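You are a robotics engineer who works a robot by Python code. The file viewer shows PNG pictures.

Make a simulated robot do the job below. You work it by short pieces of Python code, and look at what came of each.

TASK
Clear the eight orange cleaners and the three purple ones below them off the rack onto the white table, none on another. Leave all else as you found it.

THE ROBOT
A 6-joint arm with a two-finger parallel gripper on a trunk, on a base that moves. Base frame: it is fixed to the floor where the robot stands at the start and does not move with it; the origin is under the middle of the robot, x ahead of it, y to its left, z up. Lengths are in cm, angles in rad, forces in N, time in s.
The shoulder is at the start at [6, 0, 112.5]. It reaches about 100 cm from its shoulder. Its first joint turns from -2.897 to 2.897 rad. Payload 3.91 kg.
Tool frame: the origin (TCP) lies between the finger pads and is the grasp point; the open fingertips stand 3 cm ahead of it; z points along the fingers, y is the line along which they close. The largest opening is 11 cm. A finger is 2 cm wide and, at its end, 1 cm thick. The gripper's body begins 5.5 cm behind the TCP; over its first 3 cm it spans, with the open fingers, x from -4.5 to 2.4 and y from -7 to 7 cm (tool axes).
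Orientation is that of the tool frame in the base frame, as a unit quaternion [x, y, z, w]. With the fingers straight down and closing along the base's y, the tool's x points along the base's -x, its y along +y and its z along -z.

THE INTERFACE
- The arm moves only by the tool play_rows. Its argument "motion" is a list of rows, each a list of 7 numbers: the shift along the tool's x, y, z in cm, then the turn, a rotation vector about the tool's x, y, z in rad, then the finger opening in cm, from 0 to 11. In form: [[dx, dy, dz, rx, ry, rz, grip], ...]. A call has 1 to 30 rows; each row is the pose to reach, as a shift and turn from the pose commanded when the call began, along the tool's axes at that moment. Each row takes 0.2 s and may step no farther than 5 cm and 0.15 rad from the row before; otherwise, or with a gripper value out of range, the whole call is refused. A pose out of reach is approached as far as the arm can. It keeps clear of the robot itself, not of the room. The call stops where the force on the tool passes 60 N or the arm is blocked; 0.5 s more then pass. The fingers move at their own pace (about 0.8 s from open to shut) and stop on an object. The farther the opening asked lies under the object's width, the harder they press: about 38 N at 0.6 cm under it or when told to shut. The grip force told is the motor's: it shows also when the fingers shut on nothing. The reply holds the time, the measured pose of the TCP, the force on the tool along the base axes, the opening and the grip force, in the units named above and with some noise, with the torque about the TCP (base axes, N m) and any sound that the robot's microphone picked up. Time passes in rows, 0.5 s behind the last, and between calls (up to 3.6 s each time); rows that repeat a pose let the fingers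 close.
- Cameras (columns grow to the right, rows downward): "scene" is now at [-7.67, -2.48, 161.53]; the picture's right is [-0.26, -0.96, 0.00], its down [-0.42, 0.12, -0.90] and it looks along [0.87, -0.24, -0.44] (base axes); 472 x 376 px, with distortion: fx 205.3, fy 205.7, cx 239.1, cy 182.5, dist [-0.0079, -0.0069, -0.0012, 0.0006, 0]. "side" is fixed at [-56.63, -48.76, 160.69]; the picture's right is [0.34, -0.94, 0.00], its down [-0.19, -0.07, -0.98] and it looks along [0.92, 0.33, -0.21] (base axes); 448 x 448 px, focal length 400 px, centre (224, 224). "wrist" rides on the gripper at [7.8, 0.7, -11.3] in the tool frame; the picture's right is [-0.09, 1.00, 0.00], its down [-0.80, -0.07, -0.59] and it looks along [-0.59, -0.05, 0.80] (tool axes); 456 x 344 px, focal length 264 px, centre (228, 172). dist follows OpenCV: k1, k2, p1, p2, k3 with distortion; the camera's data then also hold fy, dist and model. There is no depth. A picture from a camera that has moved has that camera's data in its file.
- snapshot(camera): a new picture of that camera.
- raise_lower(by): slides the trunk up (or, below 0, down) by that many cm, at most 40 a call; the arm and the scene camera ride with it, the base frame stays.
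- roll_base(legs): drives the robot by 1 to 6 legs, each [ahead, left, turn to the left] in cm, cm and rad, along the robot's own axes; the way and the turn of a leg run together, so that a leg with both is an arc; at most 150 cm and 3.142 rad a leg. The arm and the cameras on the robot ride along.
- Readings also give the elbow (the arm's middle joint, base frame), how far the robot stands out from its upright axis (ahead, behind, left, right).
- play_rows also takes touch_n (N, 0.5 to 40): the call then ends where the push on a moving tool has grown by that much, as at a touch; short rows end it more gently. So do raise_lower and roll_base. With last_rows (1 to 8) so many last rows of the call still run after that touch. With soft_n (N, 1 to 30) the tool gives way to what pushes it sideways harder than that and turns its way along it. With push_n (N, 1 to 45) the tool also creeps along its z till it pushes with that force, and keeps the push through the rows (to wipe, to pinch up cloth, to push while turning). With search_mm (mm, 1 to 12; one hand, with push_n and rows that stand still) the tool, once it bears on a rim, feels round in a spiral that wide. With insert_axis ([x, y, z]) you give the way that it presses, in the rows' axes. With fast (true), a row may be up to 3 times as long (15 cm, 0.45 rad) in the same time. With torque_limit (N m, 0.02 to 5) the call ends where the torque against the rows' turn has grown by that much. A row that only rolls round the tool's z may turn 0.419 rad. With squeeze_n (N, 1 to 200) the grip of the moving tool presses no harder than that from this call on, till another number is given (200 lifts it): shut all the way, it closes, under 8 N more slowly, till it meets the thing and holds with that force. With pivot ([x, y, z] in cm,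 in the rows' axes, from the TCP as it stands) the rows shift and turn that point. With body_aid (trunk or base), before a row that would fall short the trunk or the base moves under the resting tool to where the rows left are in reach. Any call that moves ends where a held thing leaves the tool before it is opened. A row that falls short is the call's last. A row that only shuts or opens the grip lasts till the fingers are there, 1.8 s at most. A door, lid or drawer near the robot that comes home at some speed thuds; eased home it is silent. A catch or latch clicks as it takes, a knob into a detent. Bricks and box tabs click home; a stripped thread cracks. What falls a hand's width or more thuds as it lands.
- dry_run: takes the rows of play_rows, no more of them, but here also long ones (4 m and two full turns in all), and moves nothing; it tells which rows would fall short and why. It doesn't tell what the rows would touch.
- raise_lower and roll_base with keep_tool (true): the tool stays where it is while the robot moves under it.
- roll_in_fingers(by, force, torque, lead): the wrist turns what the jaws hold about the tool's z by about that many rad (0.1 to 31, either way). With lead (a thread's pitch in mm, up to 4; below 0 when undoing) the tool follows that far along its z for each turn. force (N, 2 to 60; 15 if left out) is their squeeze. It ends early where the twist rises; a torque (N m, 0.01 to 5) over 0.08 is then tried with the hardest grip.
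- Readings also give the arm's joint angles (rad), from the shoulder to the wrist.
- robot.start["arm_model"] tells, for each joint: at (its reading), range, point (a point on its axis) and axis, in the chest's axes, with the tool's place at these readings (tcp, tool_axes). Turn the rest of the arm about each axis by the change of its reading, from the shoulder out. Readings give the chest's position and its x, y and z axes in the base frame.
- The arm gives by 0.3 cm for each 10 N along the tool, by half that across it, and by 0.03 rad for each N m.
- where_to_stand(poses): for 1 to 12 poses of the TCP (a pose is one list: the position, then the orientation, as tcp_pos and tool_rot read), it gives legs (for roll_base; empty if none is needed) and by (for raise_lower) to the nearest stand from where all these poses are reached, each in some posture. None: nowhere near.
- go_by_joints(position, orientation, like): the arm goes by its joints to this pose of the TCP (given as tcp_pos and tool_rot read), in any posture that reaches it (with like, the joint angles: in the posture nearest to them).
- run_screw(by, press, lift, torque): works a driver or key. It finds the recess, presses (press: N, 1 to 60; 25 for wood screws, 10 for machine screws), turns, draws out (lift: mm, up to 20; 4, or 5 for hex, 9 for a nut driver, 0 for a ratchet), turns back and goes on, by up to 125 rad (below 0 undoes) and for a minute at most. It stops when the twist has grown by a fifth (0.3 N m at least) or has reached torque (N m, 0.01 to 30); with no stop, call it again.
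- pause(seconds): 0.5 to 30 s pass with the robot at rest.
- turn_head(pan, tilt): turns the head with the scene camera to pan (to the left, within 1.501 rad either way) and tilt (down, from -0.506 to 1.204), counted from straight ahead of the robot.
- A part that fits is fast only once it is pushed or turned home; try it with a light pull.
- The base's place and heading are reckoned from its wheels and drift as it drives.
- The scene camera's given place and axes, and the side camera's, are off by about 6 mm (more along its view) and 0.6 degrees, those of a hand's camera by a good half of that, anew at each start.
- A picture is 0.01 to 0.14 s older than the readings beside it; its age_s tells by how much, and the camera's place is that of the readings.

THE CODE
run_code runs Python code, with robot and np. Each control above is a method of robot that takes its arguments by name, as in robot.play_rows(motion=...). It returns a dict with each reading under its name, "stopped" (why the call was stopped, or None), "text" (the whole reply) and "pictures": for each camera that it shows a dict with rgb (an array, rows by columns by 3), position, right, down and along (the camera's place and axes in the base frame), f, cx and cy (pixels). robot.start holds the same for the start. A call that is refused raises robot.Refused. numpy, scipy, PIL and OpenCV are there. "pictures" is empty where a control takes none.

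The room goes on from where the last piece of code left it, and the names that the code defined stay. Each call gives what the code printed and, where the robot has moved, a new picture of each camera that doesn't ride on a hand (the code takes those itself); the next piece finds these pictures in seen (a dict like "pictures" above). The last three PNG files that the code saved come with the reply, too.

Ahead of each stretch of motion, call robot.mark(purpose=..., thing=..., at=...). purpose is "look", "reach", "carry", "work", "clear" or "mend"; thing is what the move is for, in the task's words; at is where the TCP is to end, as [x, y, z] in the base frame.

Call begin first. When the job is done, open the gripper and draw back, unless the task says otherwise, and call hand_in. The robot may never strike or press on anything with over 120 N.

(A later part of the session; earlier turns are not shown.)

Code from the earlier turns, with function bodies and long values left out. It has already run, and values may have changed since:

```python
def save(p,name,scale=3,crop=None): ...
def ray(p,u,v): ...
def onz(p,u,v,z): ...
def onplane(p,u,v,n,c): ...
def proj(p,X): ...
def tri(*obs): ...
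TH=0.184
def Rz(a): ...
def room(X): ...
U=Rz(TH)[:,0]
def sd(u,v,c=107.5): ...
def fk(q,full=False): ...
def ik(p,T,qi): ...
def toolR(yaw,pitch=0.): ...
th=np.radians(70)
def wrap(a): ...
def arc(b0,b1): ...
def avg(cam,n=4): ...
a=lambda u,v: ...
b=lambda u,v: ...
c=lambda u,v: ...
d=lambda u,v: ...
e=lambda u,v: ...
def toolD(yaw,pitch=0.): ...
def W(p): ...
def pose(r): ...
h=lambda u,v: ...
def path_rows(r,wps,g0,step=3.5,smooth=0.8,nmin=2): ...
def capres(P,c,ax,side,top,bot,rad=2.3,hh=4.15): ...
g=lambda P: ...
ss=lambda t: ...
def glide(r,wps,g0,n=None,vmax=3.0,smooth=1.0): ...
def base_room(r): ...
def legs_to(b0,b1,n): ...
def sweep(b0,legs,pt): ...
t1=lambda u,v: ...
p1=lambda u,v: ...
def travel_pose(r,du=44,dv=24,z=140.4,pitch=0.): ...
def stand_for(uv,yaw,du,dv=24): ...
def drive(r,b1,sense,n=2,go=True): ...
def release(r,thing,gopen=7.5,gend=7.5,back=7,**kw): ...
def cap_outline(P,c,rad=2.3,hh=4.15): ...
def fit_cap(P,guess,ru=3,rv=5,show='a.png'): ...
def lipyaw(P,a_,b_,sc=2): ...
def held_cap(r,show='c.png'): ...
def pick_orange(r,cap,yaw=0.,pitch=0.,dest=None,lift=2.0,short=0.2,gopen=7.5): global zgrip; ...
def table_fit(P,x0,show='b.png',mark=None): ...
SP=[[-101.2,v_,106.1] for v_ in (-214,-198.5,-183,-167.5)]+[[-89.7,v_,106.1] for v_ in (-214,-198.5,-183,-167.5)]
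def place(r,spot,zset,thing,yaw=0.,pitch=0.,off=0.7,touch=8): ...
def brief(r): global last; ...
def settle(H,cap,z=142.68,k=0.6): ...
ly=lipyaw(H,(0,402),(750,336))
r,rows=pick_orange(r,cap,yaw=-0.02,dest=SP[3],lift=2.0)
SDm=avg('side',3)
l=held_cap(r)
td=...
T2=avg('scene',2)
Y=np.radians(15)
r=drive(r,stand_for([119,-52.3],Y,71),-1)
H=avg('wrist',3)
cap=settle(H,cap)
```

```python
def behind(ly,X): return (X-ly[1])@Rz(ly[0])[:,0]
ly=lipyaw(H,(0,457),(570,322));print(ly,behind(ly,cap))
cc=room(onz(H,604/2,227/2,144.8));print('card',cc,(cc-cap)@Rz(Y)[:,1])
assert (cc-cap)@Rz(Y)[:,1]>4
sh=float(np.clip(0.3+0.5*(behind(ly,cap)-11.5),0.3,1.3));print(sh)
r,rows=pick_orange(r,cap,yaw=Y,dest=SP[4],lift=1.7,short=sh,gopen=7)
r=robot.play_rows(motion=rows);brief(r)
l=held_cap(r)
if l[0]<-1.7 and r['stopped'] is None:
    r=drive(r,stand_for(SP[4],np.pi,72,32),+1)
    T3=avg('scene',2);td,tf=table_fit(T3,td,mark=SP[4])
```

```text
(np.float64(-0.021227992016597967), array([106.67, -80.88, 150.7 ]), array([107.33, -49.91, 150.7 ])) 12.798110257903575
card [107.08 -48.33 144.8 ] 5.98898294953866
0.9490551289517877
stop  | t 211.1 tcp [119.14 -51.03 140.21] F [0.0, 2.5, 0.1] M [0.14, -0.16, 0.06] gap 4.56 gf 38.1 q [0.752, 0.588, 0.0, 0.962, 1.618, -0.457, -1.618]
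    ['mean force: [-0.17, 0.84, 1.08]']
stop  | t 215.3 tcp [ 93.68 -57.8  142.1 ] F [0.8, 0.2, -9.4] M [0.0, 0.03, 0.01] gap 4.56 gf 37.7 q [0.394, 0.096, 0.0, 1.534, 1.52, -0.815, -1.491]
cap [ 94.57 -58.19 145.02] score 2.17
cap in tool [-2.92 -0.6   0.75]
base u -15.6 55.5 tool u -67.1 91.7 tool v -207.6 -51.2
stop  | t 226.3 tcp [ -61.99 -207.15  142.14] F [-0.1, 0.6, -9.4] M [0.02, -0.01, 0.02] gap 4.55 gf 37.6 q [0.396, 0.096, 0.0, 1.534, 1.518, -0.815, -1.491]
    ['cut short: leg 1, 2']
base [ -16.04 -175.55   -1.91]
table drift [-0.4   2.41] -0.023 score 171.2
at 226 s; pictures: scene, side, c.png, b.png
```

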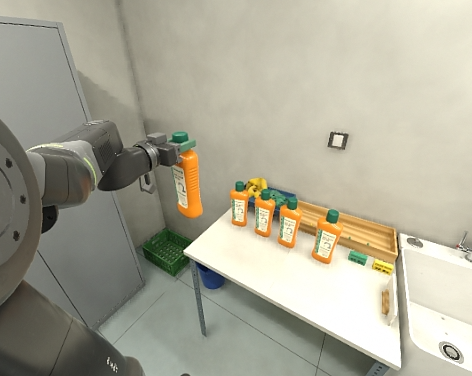

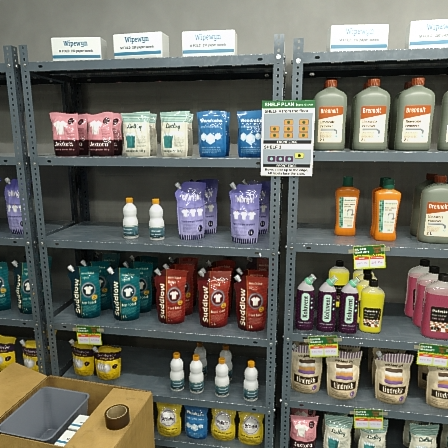

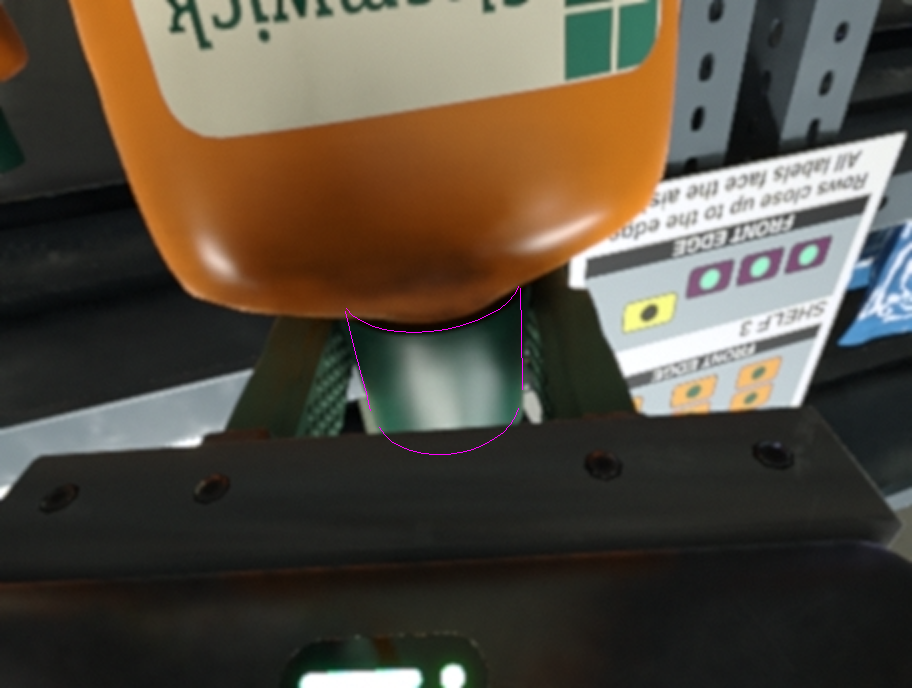

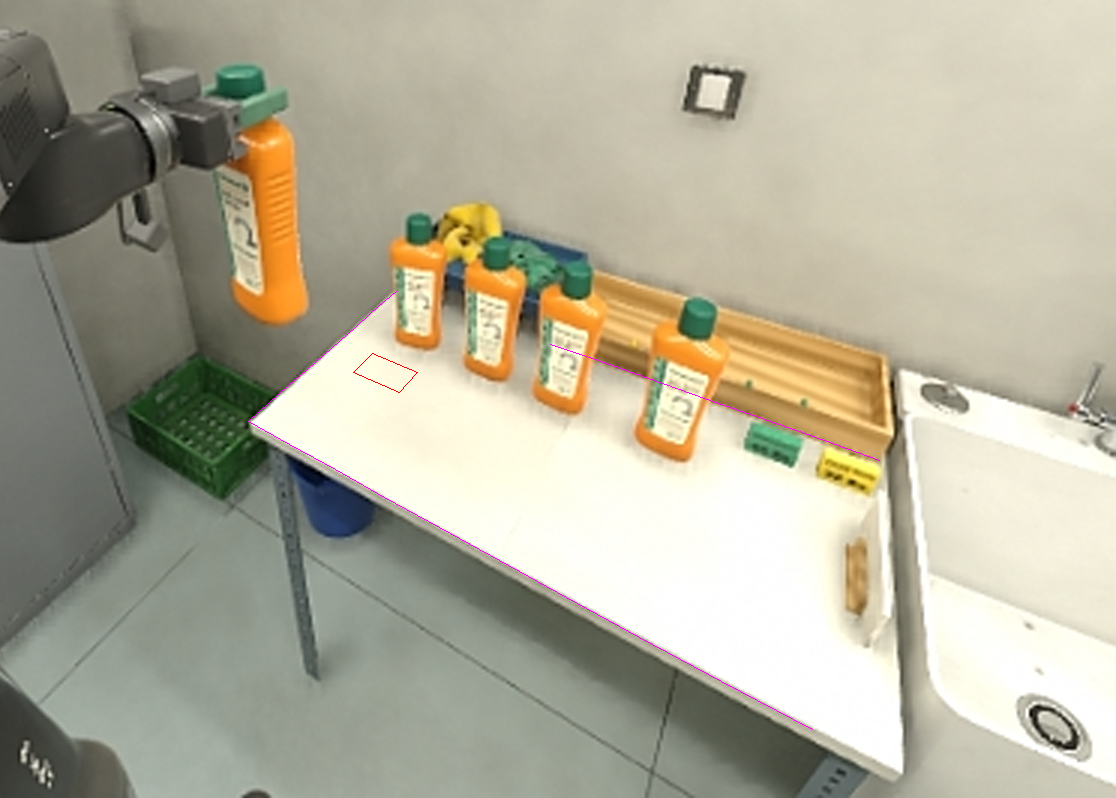

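```python
r=place(r,SP[4],zgrip-34.1,"orange cleaner",yaw=np.radians(15),off=0.3)
r=release(r,"orange cleaner")
T2=avg('scene',2);save(T2,'b.png',4,(150,150,432,376))
robot.mark(purpose="reach",thing="orange cleaner",at=W([118,-82,140.4]).tolist())
r=drive(r,stand_for([118,-82],-0.02,70),-1)
H=avg('wrist',3);cap=fit_cap(H,[118.3,-82,142.7]);cap=settle(H,cap,k=1);print(cap)
```

```text
stop  | t 230.8 tcp [ -90.45 -211.53  106.96] F [-0.2, -0.1, -9.6] M [0.01, -0.03, -0.02] gap 4.55 gf 37.5 q [0.682, 1.091, 0.0, 1.199, 0.454, -0.775, -0.337]
stop stopped in row 6: the force on the tool changed by as much a | t 232.5 tcp [ -90.51 -211.65  106.08] F [-0.2, 1.5, -4.6] M [0.0, 0.04, -0.04] gap 4.55 gf 37.7 q [0.681, 1.108, 0.0, 1.194, 0.45, -0.787, -0.332]
stop  | t 238.3 tcp [ -62.07 -205.76  140.14] F [0.2, -0.6, -0.3] M [-0.03, 0.02, 0.03] gap 7.53 gf 0.1 q [0.412, 0.096, 0.0, 1.59, 1.461, -0.815, -1.412]
base u -16.1 45.4 tool u -68.2 92.4 tool v -203.7 -65.8
stop  | t 246.4 tcp [ 90.08 -80.66 140.21] F [-0.7, -0.3, 0.4] M [0.02, 0.0, -0.04] gap 7.53 gf 0.1 q [0.408, 0.096, 0.0, 1.59, 1.461, -0.817, -1.414]
    ['cut short: leg 1, 2']
base [  44.03 -110.54    1.22]
cap [120.3  -82.95 143.14] score 7.95
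[118.5  -82.83 142.68]
at 246 s; pictures: scene, side, b.png, a.png
```

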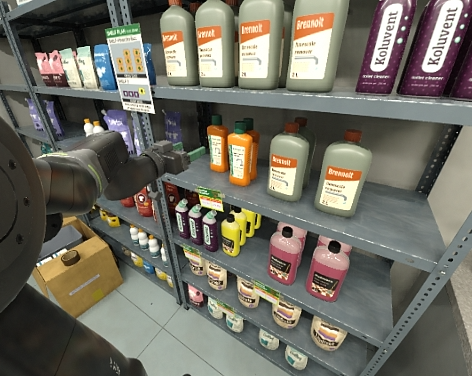

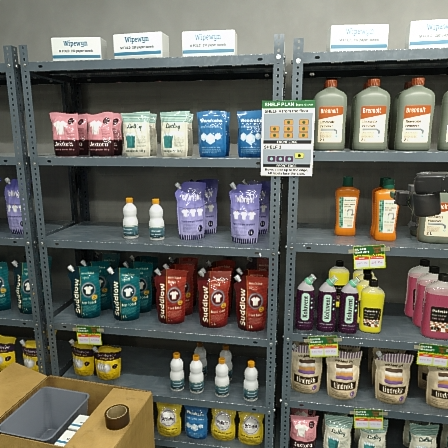

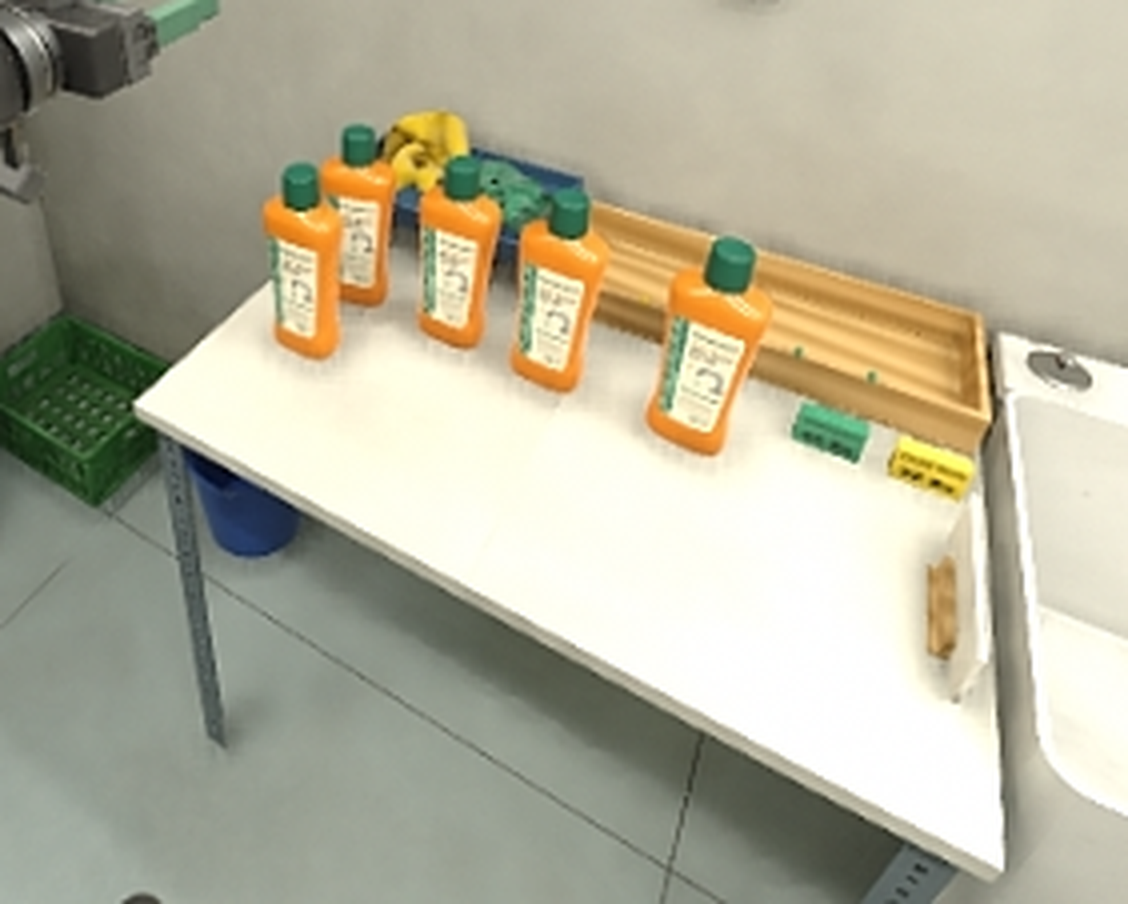

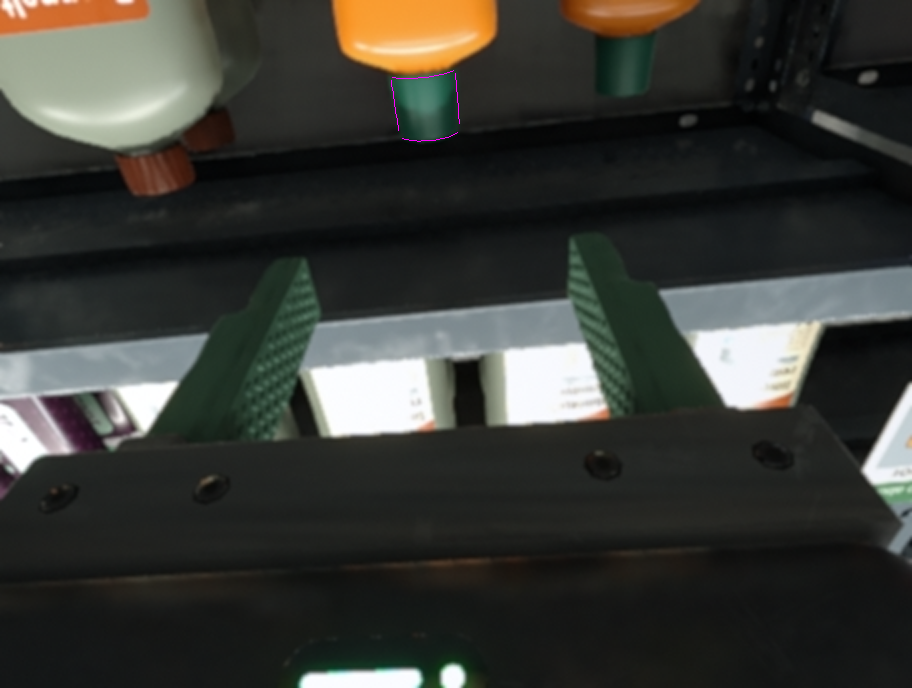

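```python
ly=lipyaw(H,(0,353),(912,267));print(ly,behind(ly,cap))
sh=float(np.clip(0.3+0.6*(behind(ly,cap)-11.5),0,1.3));print(sh)
r,rows=pick_orange(r,cap,yaw=ly[0],dest=SP[5],lift=2.4,short=sh,gopen=7.5)
r=robot.play_rows(motion=rows);brief(r)
l=held_cap(r)
if l[0]<-1.7 and r['stopped'] is None:
    r=drive(r,stand_for(tf([*SP[5][:2],81.7]),np.pi+td[2],73),+1)
    T3=avg('scene',2);td,tf=table_fit(T3,td,mark=SP[5])
```

```text
(np.float64(-0.032589928443197295), array([ 106.  , -111.39,  150.7 ]), array([107.91, -53.  , 150.7 ])) 11.558871855786235
0.33532311347174076
stop  | t 250.8 tcp [118.21 -82.45 140.12] F [-0.6, 1.6, 1.2] M [-0.06, 0.05, 0.01] gap 4.58 gf 37.2 q [0.815, 0.602, 0.0, 0.939, 1.641, -0.442, -1.653]
    ['mean force: [-0.61, 1.27, 0.78]']
stop  | t 255.7 tcp [ 89.84 -81.63 142.58] F [-0.2, 0.0, -10.2] M [-0.03, 0.14, 0.02] gap 4.58 gf 38.4 q [0.424, 0.066, 0.0, 1.546, 1.539, -0.831, -1.518]
cap [ 91.28 -82.1  145.26] score 3.61
cap in tool [-2.69 -0.43  1.44]
base u -14.7 43.3 tool u -66.0 88.3 tool v -196.2 -65.7
stop  | t 263.8 tcp [ -63.37 -193.57  142.54] F [0.0, -0.9, -10.0] M [0.05, -0.13, 0.0] gap 4.58 gf 38.4 q [0.424, 0.066, 0.0, 1.546, 1.538, -0.831, -1.517]
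    ['cut short: leg 1, 2']
base [ -16.16 -166.79   -1.96]
table drift [-0.67  2.02] -0.021 score 171.2
at 264 s; pictures: scene, side, c.png, b.png
```

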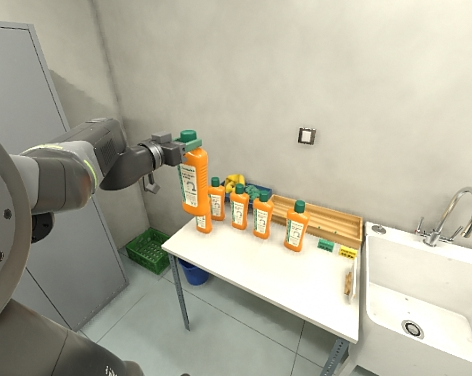

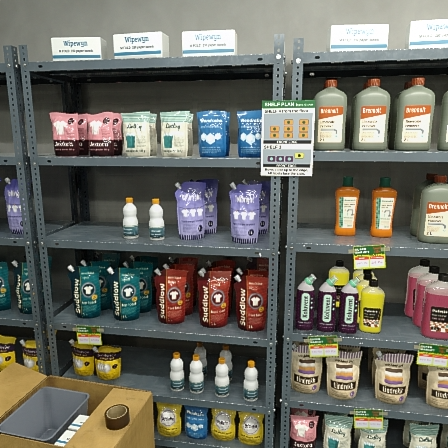

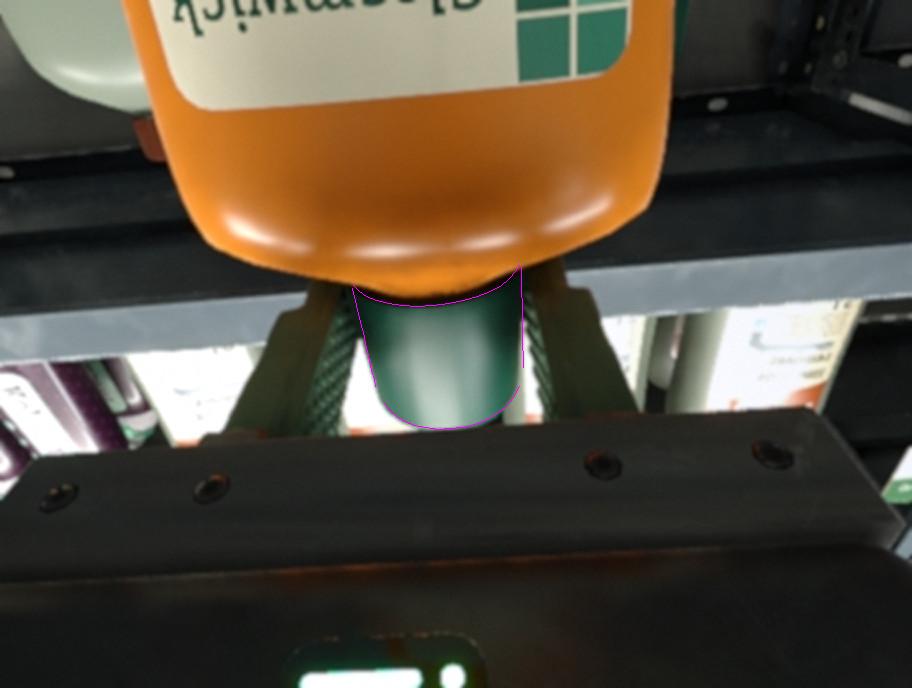

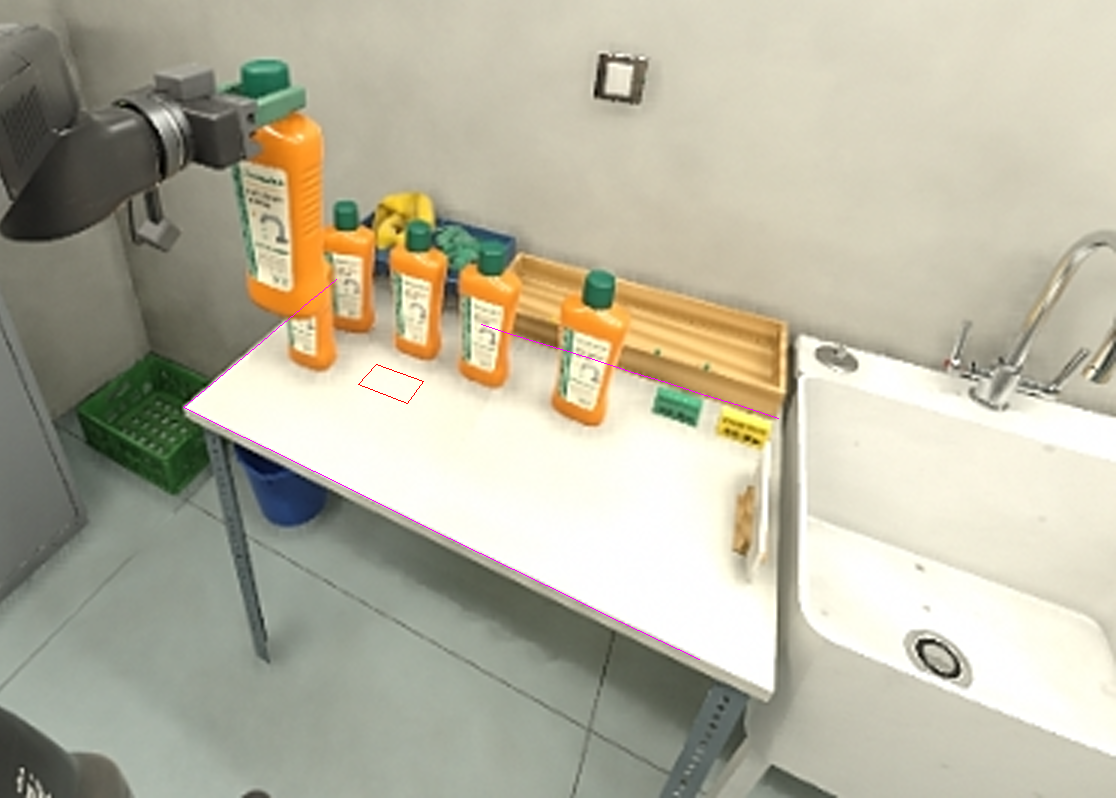

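```python
for du in (52,65,75):
    p=Rz(-th)@np.array([du,24,140.6-112.5])+[6,0,0];print(ik(p,toolD(-th,-0.175),[0.7,0.3,0,1.5,0.8,-0.7,-0.5]))
print('grey edge',room(onplane(H,222/2,60/2,U,114)),room(onplane(H,260/2,40/2,U,124)),cap)
r=place(r,[SP[5][0],SP[5][1]-0.6],zgrip-34.1,"orange cleaner")
r=release(r,"orange cleaner")
T2=avg('scene',2);save(T2,'b.png',4,(130,150,412,376))
robot.mark(purpose="reach",thing="orange cleaner",at=W([125,-82.7,140.6]).tolist())
r=drive(r,stand_for([125,-82.7],-0.03,75),-1)
H=avg('wrist',4);cap=fit_cap(H,[125.5,-83,142.7]);cap=settle(H,cap,k=1);print(cap)
```

```text
(array([ 0.5 ,  0.27,  0.  ,  1.51,  1.1 , -0.82, -1.09]), np.float64(8.250953489615205e-12))
(array([ 0.67,  0.51,  0.  ,  1.2 ,  1.07, -0.63, -1.08]), np.float64(1.0581237627792992e-12))
(array([ 0.76,  0.7 ,  0.  ,  0.89,  1.16, -0.49, -1.2 ]), np.float64(3.3993697332443036e-15))
grey edge [114.   -94.32 136.36] [124.   -95.03 136.42] [118.5  -82.83 142.68]
stop  | t 268.3 tcp [ -90.17 -197.19  107.1 ] F [-0.7, -0.1, -9.7] M [0.03, -0.14, -0.03] gap 4.58 gf 38.2 q [0.639, 1.065, 0.0, 1.206, 0.773, -0.869, -0.564]
stop stopped in row 6: the force on the tool changed by as much a | t 270.1 tcp [ -90.11 -197.21  106.08] F [-0.7, 0.0, -6.4] M [0.08, -0.09, 0.03] gap 4.58 gf 38.1 q [0.637, 1.084, 0.0, 1.204, 0.764, -0.885, -0.553]
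stop  | t 275.3 tcp [ -63.54 -194.35  140.14] F [0.5, 0.0, -0.4] M [0.01, 0.02, 0.01] gap 7.49 gf 0.0 q [0.414, 0.094, 0.0, 1.595, 1.454, -0.812, -1.4]
base u -16.1 47.1 tool u -67.7 94.1 tool v -192.3 -64.3
stop  | t 283.3 tcp [ 93.17 -80.59 140.05] F [0.4, 0.4, 0.3] M [-0.01, 0.0, 0.03] gap 7.49 gf 0.0 q [0.414, 0.094, 0.0, 1.595, 1.454, -0.812, -1.4]
    ['cut short: leg 1, 2']
base [  46.46 -109.04    1.2 ]
cap [128.67 -84.2  143.37] score 6.61
[125.75 -83.92 142.68]
at 283 s; pictures: scene, side, b.png, a.png
```

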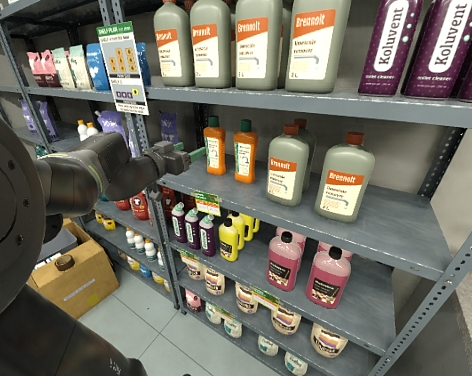

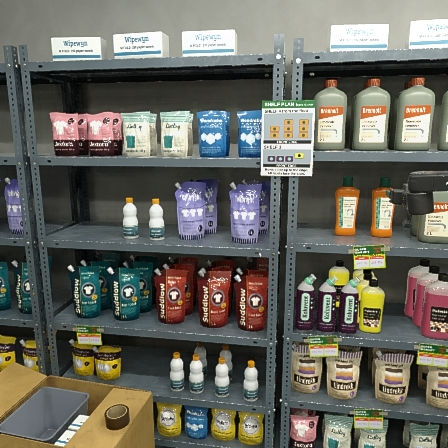

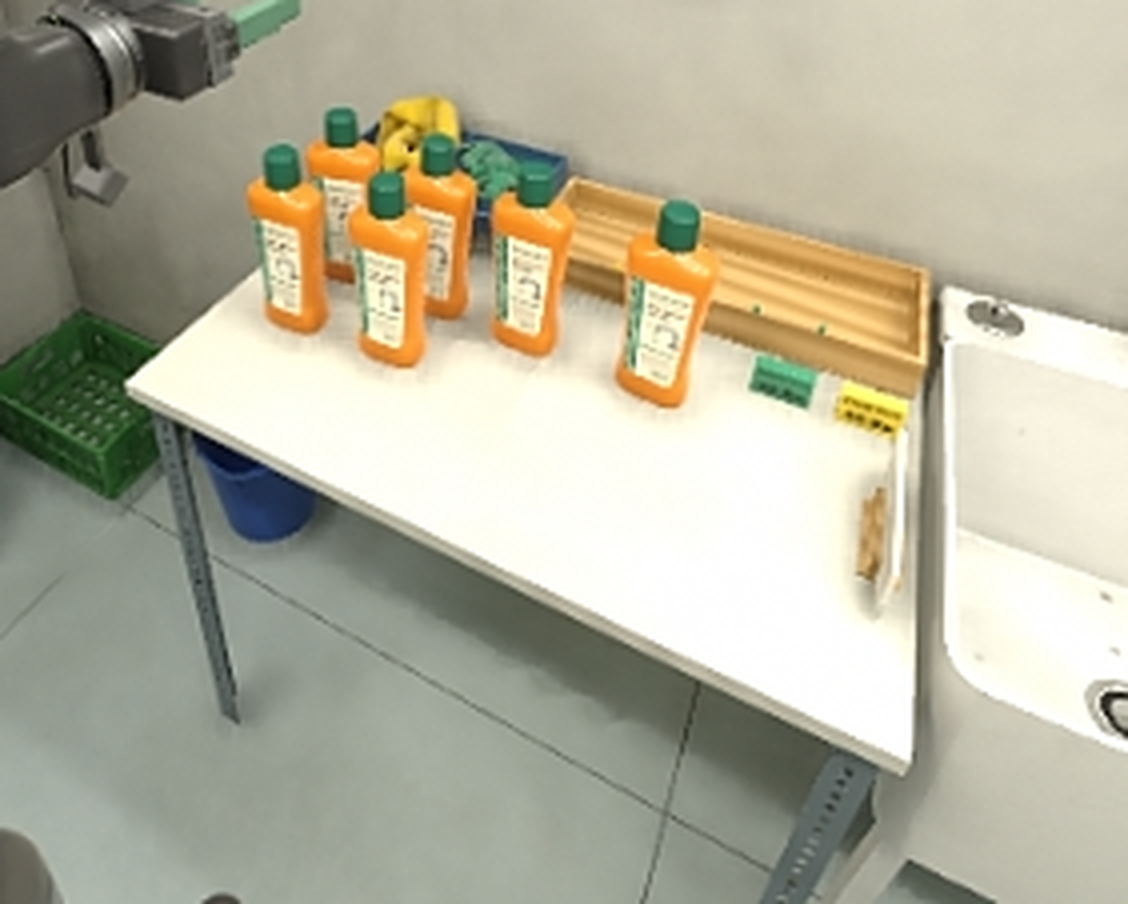

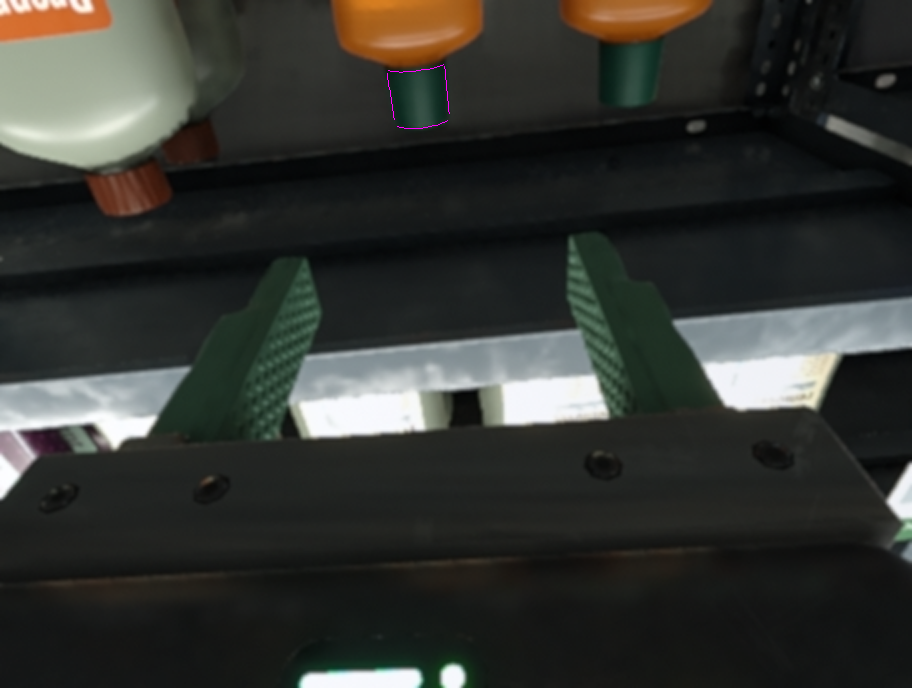

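```python
PU=-0.175
def pick_deep(r,cap,yaw,dest,short,lift2=1.0):
    global zgrip,SDm
    Tg=toolD(TH+yaw,PU);f=Rz(TH+yaw)[:,0];gp=W(cap)+0.4*Tg[:,1]-short*f;gp[2]=140.7
    robot.mark(purpose="reach",thing="orange cleaner",at=gp.tolist())
    p,T=pose(r);dist=(gp-p)@f
    rows=glide(r,[(gp-(dist-16)*f,Tg,7.5),(gp,Tg,7.5)],7.5,vmax=3.3,smooth=2)
    dr=robot.dry_run(motion=rows)['text'];assert 'every row' in dr,dr
    rows+=[rows[-1][:6]+[0]]*3
    r=robot.play_rows(motion=rows);brief(r)
    assert r['stopped'] is None and 4.2<r['finger_gap']<4.8
    zgrip=r['tcp_pos'][2];SDm=avg('side',2)
    robot.mark(purpose="carry",thing="orange cleaner",at=W(dest).tolist())
    p,T=pose(r);pe,Te=travel_pose(r);back=(p-pe)@f;n=int(max(10,np.ceil(1.5*back/2.9)))
    rows=[[*map(float,T.T@(np.array([0,0,1.4*ss(i/5)+lift2*ss((i-7)/5)])-f*back*ss((i-4)/n))),0,0,0,0] for i in range(1,n+5)]
    return r,rows
ly=lipyaw(H,(0,383),(912,296));print(ly,behind(ly,cap))
sh=float(np.clip(0.1+0.6*(behind(ly,cap)-18.5),-0.5,1.3));print(sh)
r,rows=pick_deep(r,cap,ly[0],SP[6],sh)
save(SDm,'a.png',9,(320,140,448,230));l=held_cap(r)
```

```text
(np.float64(-0.049234790427565685), array([ 105.92, -109.48,  150.7 ]), array([108.6 , -55.18, 150.7 ])) 18.543396530688497
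0.12603791841309828
stop  | t 288.3 tcp [125.83 -83.25 140.75] F [0.9, 1.5, -0.4] M [0.03, -0.1, 0.03] gap 4.59 gf 37.6 q [0.808, 0.716, 0.0, 0.848, 1.187, -0.471, -1.225]
    ['mean force: [0.55, 0.25, 0.38]']
cap [126.31 -83.88 142.99] score 2.05
cap in tool [-2.12 -0.61  0.88]
at 288 s; pictures: scene, side, a.png, c.png
```

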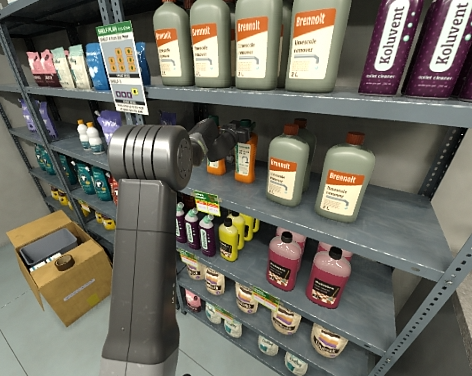

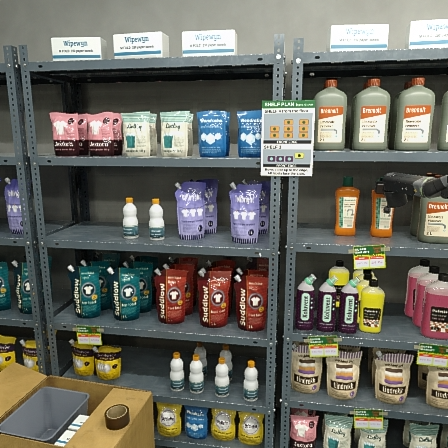

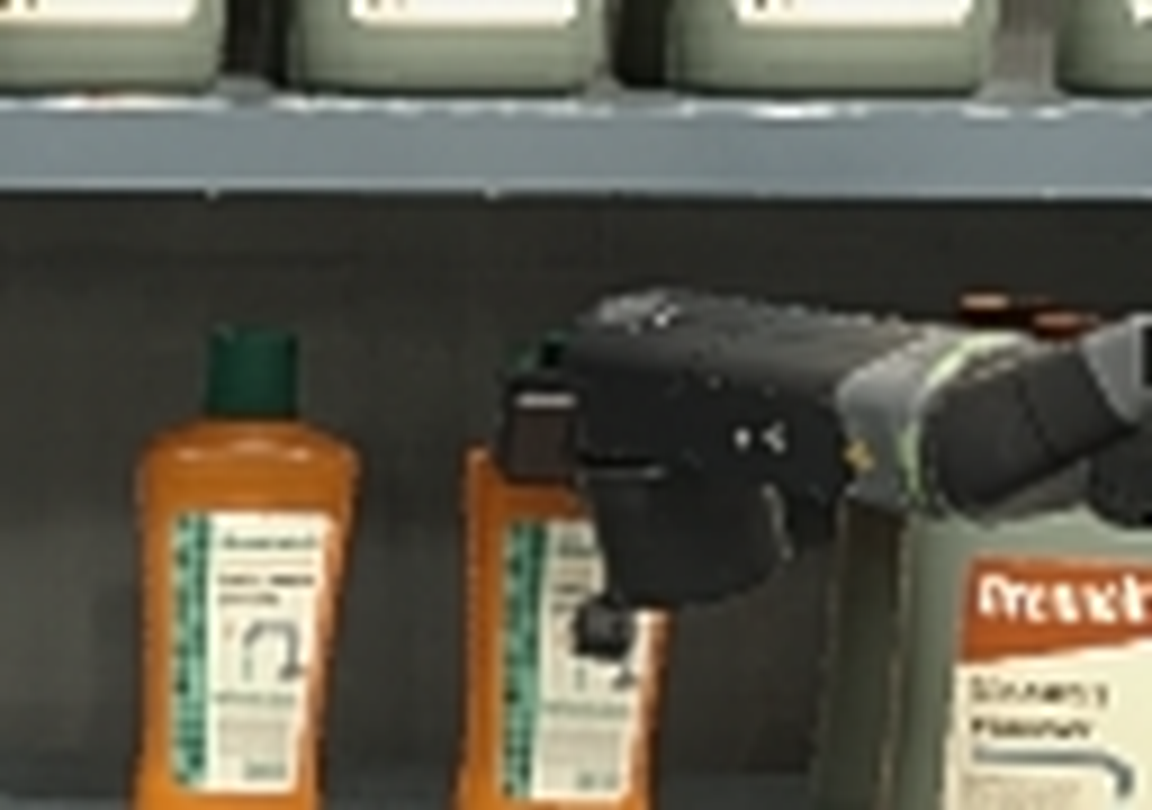

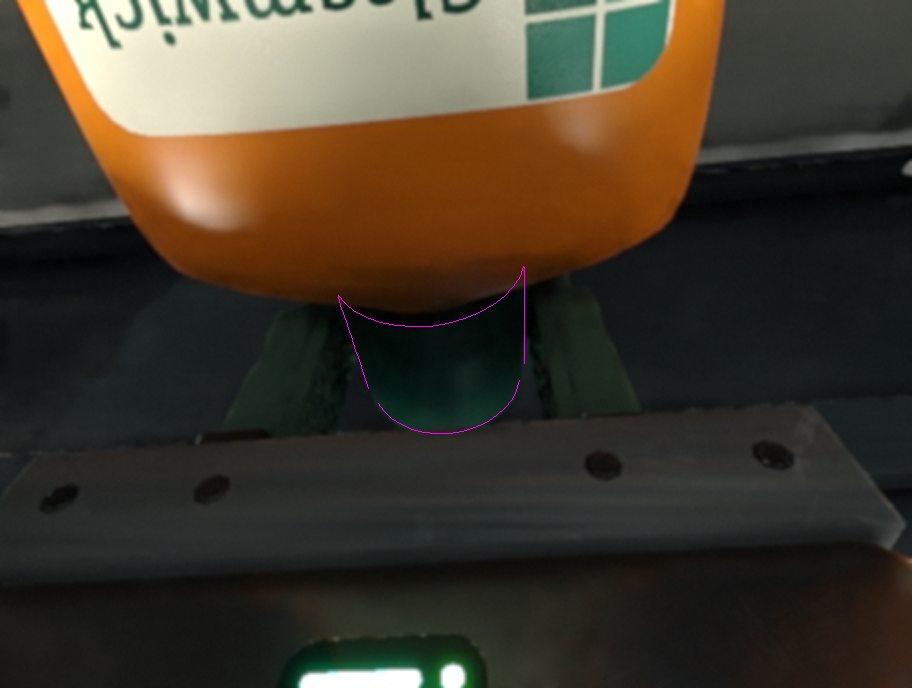

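```python
r=robot.play_rows(motion=rows);brief(r)
l=held_cap(r)
SP[6][1]=-184
if l[0]<-1.5 and r['stopped'] is None:
    r=drive(r,stand_for(tf([*SP[6][:2],81.7]),np.pi+td[2],73),+1)
    T3=avg('scene',2);td,tf=table_fit(T3,td,mark=SP[6])
```

```text
stop  | t 293.4 tcp [ 93.06 -81.85 142.94] F [0.6, 0.6, -9.3] M [-0.04, 0.05, -0.02] gap 4.59 gf 37.6 q [0.387, 0.091, 0.0, 1.625, 1.234, -0.916, -1.246]
cap [ 93.6  -82.38 145.5 ] score 2.62
cap in tool [-2.42 -0.5   1.01]
base u -14.7 45.8 tool u -64.9 91.6 tool v -181.0 -61.7
stop  | t 329.3 tcp [ -59.48 -183.45  143.03] F [-0.2, 0.4, -9.1] M [0.01, -0.01, 0.0] gap 4.59 gf 37.6 q [0.387, 0.091, 0.0, 1.623, 1.232, -0.915, -1.244]
    ['cut short: leg 1, 2']
base [ -13.47 -155.13   -1.92]
table drift [0.06 2.26] -0.013 score 178.5
at 329 s; pictures: scene, side, c.png, b.png
```

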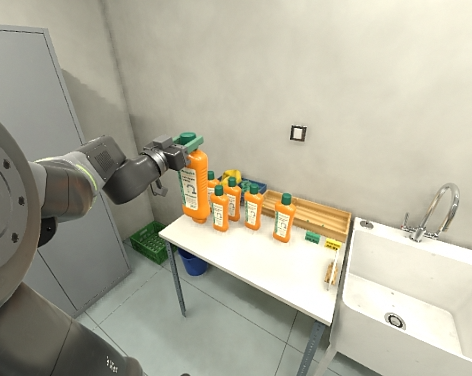

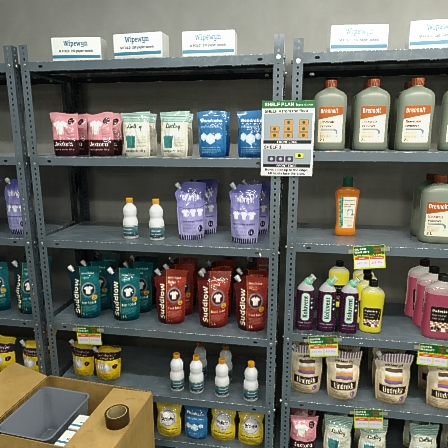

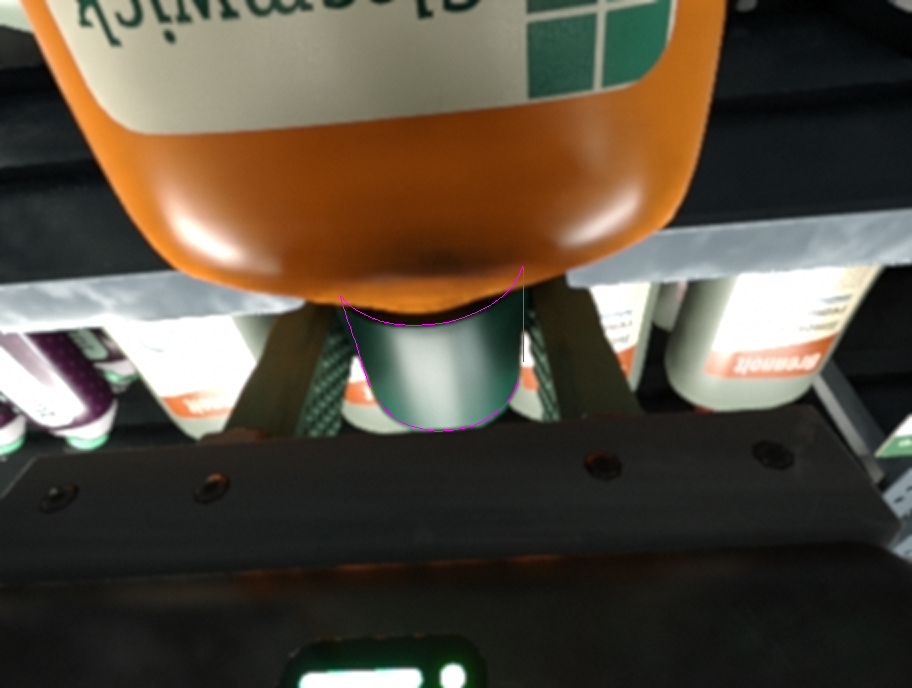

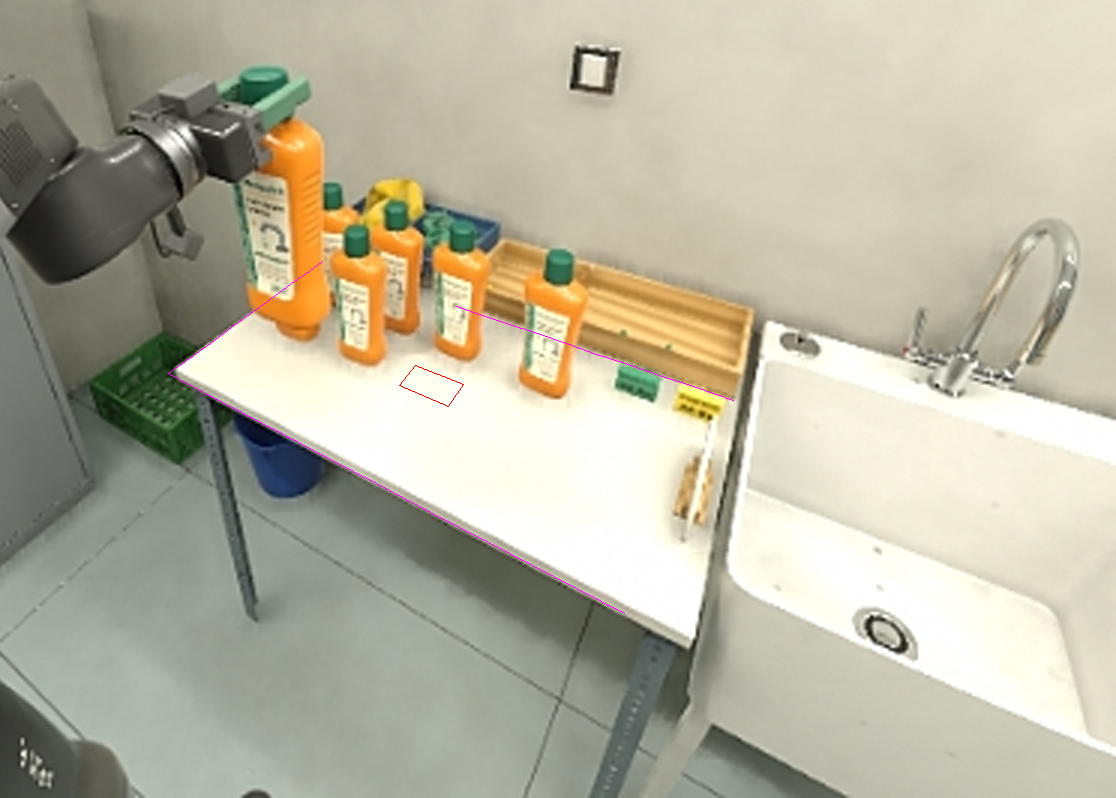

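```python
r=place(r,[SP[6][0]-0.7,SP[6][1]],zgrip-34.1,"orange cleaner",pitch=PU,off=0.3)
r=release(r,"orange cleaner")
T2=avg('scene',2);save(T2,'b.png',4,(120,150,402,376))
robot.mark(purpose="reach",thing="orange cleaner",at=W([126.4,-67.7,140.7]).tolist())
r=drive(r,stand_for([126.4,-68.2],-0.04,76),-1)
H=avg('wrist',4);cap=fit_cap(H,[126.5,-67.7,142.7]);cap=settle(H,cap,k=1);print(cap)
```

```text
stop  | t 333.7 tcp [ -89.95 -181.76  107.56] F [0.2, 0.9, -9.1] M [0.0, -0.04, -0.02] gap 4.59 gf 37.0 q [0.759, 1.143, 0.0, 1.171, 0.567, -1.019, -0.41]
stop stopped in row 5: the force on the tool changed by as much a | t 335.2 tcp [ -90.03 -181.86  106.97] F [1.0, 0.4, -6.0] M [0.02, 0.01, 0.05] gap 4.59 gf 37.6 q [0.759, 1.157, 0.0, 1.164, 0.565, -1.023, -0.408]
stop  | t 340.5 tcp [ -59.4  -184.99  140.01] F [-0.3, 0.5, -0.9] M [0.04, 0.03, -0.02] gap 7.51 gf 0.1 q [0.405, 0.094, 0.0, 1.599, 1.447, -0.822, -1.403]
base u -13.5 47.2 tool u -65.2 94.4 tool v -183.0 -49.8
stop  | t 348.6 tcp [ 91.52 -63.87 140.04] F [-0.6, 0.7, 0.1] M [-0.01, -0.02, 0.0] gap 7.51 gf 0.1 q [0.405, 0.094, 0.0, 1.599, 1.447, -0.822, -1.403]
    ['cut short: leg 1, 2']
base [ 45.4  -93.44   1.23]
cap [128.09 -67.39 143.21] score 6.51
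[125.83 -67.2  142.68]
at 349 s; pictures: scene, side, b.png, a.png
```

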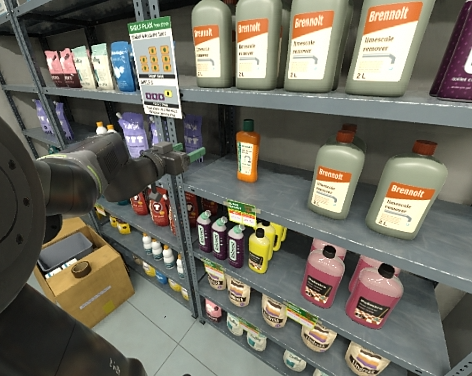

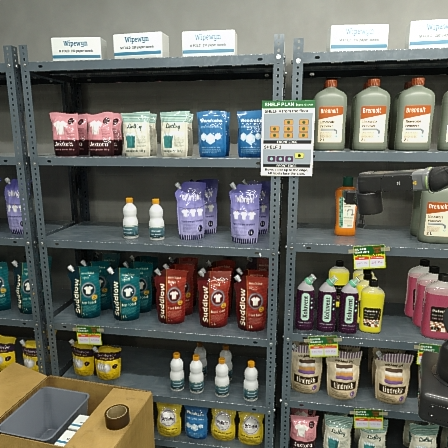

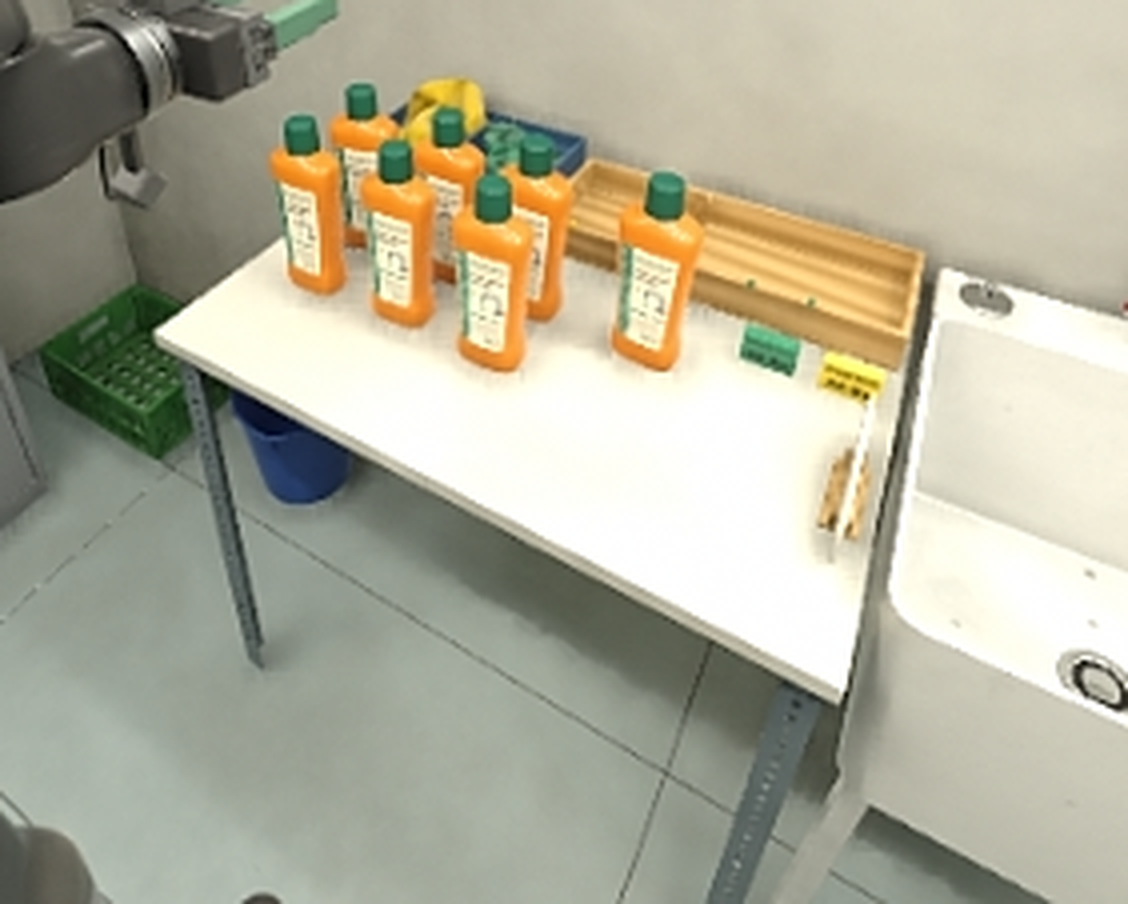

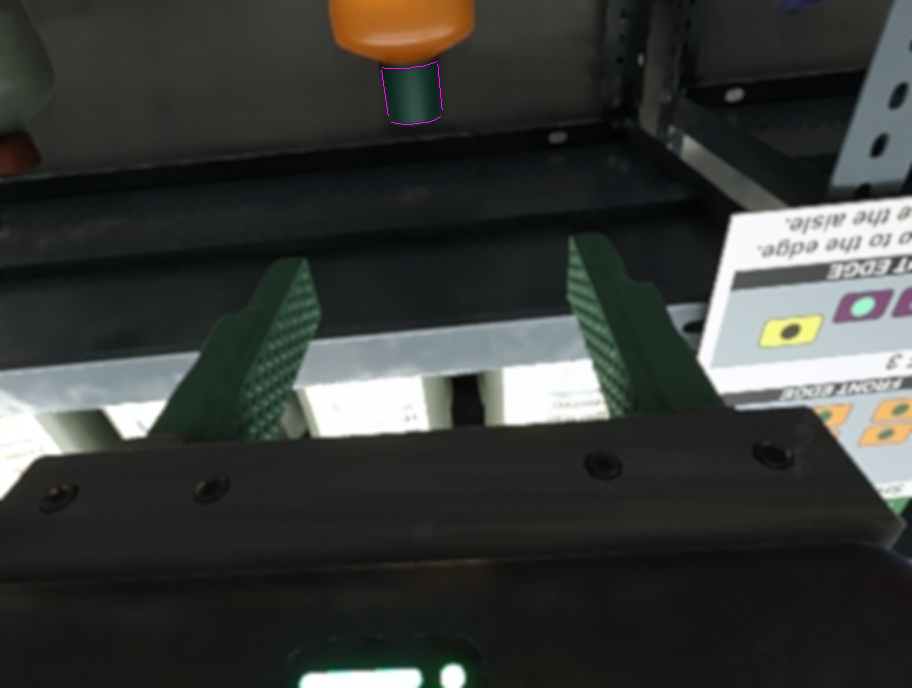

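```python
A5=avg('scene',4);ly=lipyaw(H,(0,370),(700,303));ly5=ly;print(ly,behind(ly,cap));capM3=cap
sh=float(np.clip(0.3+0.6*(behind(ly,cap)-18.5),-0.3,1.3));print(sh)
r,rows=pick_deep(r,cap,ly[0],SP[7],sh,lift2=0.6)
r=robot.play_rows(motion=rows);brief(r)
l=held_cap(r)
if l[0]<-1.5 and r['stopped'] is None:
    r=drive(r,stand_for(tf([*SP[7][:2],81.7]),np.pi+td[2],75),+1)
    T3=avg('scene',2);td,tf=table_fit(T3,td,mark=SP[7])
save(A5,'a.png',10,(180,190,295,290))
```

```text
(np.float64(-0.04059074647762243), array([105.93, -93.28, 150.7 ]), array([107.7 , -49.58, 150.7 ])) 18.822633746551926
0.49358024793115546
stop  | t 353.5 tcp [125.48 -66.72 140.68] F [-0.4, 1.7, 1.6] M [-0.01, 0.01, -0.01] gap 4.56 gf 38.1 q [0.824, 0.737, 0.0, 0.815, 1.22, -0.466, -1.265]
    ['mean force: [0.25, 1.02, 1.23]']
stop  | t 358.2 tcp [ 91.62 -65.38 142.55] F [0.5, -1.0, -9.7] M [-0.02, 0.05, -0.02] gap 4.56 gf 37.7 q [0.38, 0.105, 0.0, 1.628, 1.23, -0.944, -1.236]
cap [ 92.11 -65.68 144.48] score 2.55
cap in tool [-1.81 -0.28  0.82]
base u -12.0 44.7 tool u -62.5 90.2 tool v -163.9 -45.8
stop  | t 393.7 tcp [ -57.64 -164.56  142.55] F [0.2, -0.2, -9.3] M [0.02, -0.09, -0.01] gap 4.56 gf 37.6 q [0.382, 0.105, 0.0, 1.627, 1.229, -0.942, -1.234]
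    ['cut short: leg 1, 2']
base [ -10.88 -136.97   -1.93]
table drift [-0.43  4.09] -0.029 score 197.6
at 394 s; pictures: scene, side, c.png, b.png, a.png
```

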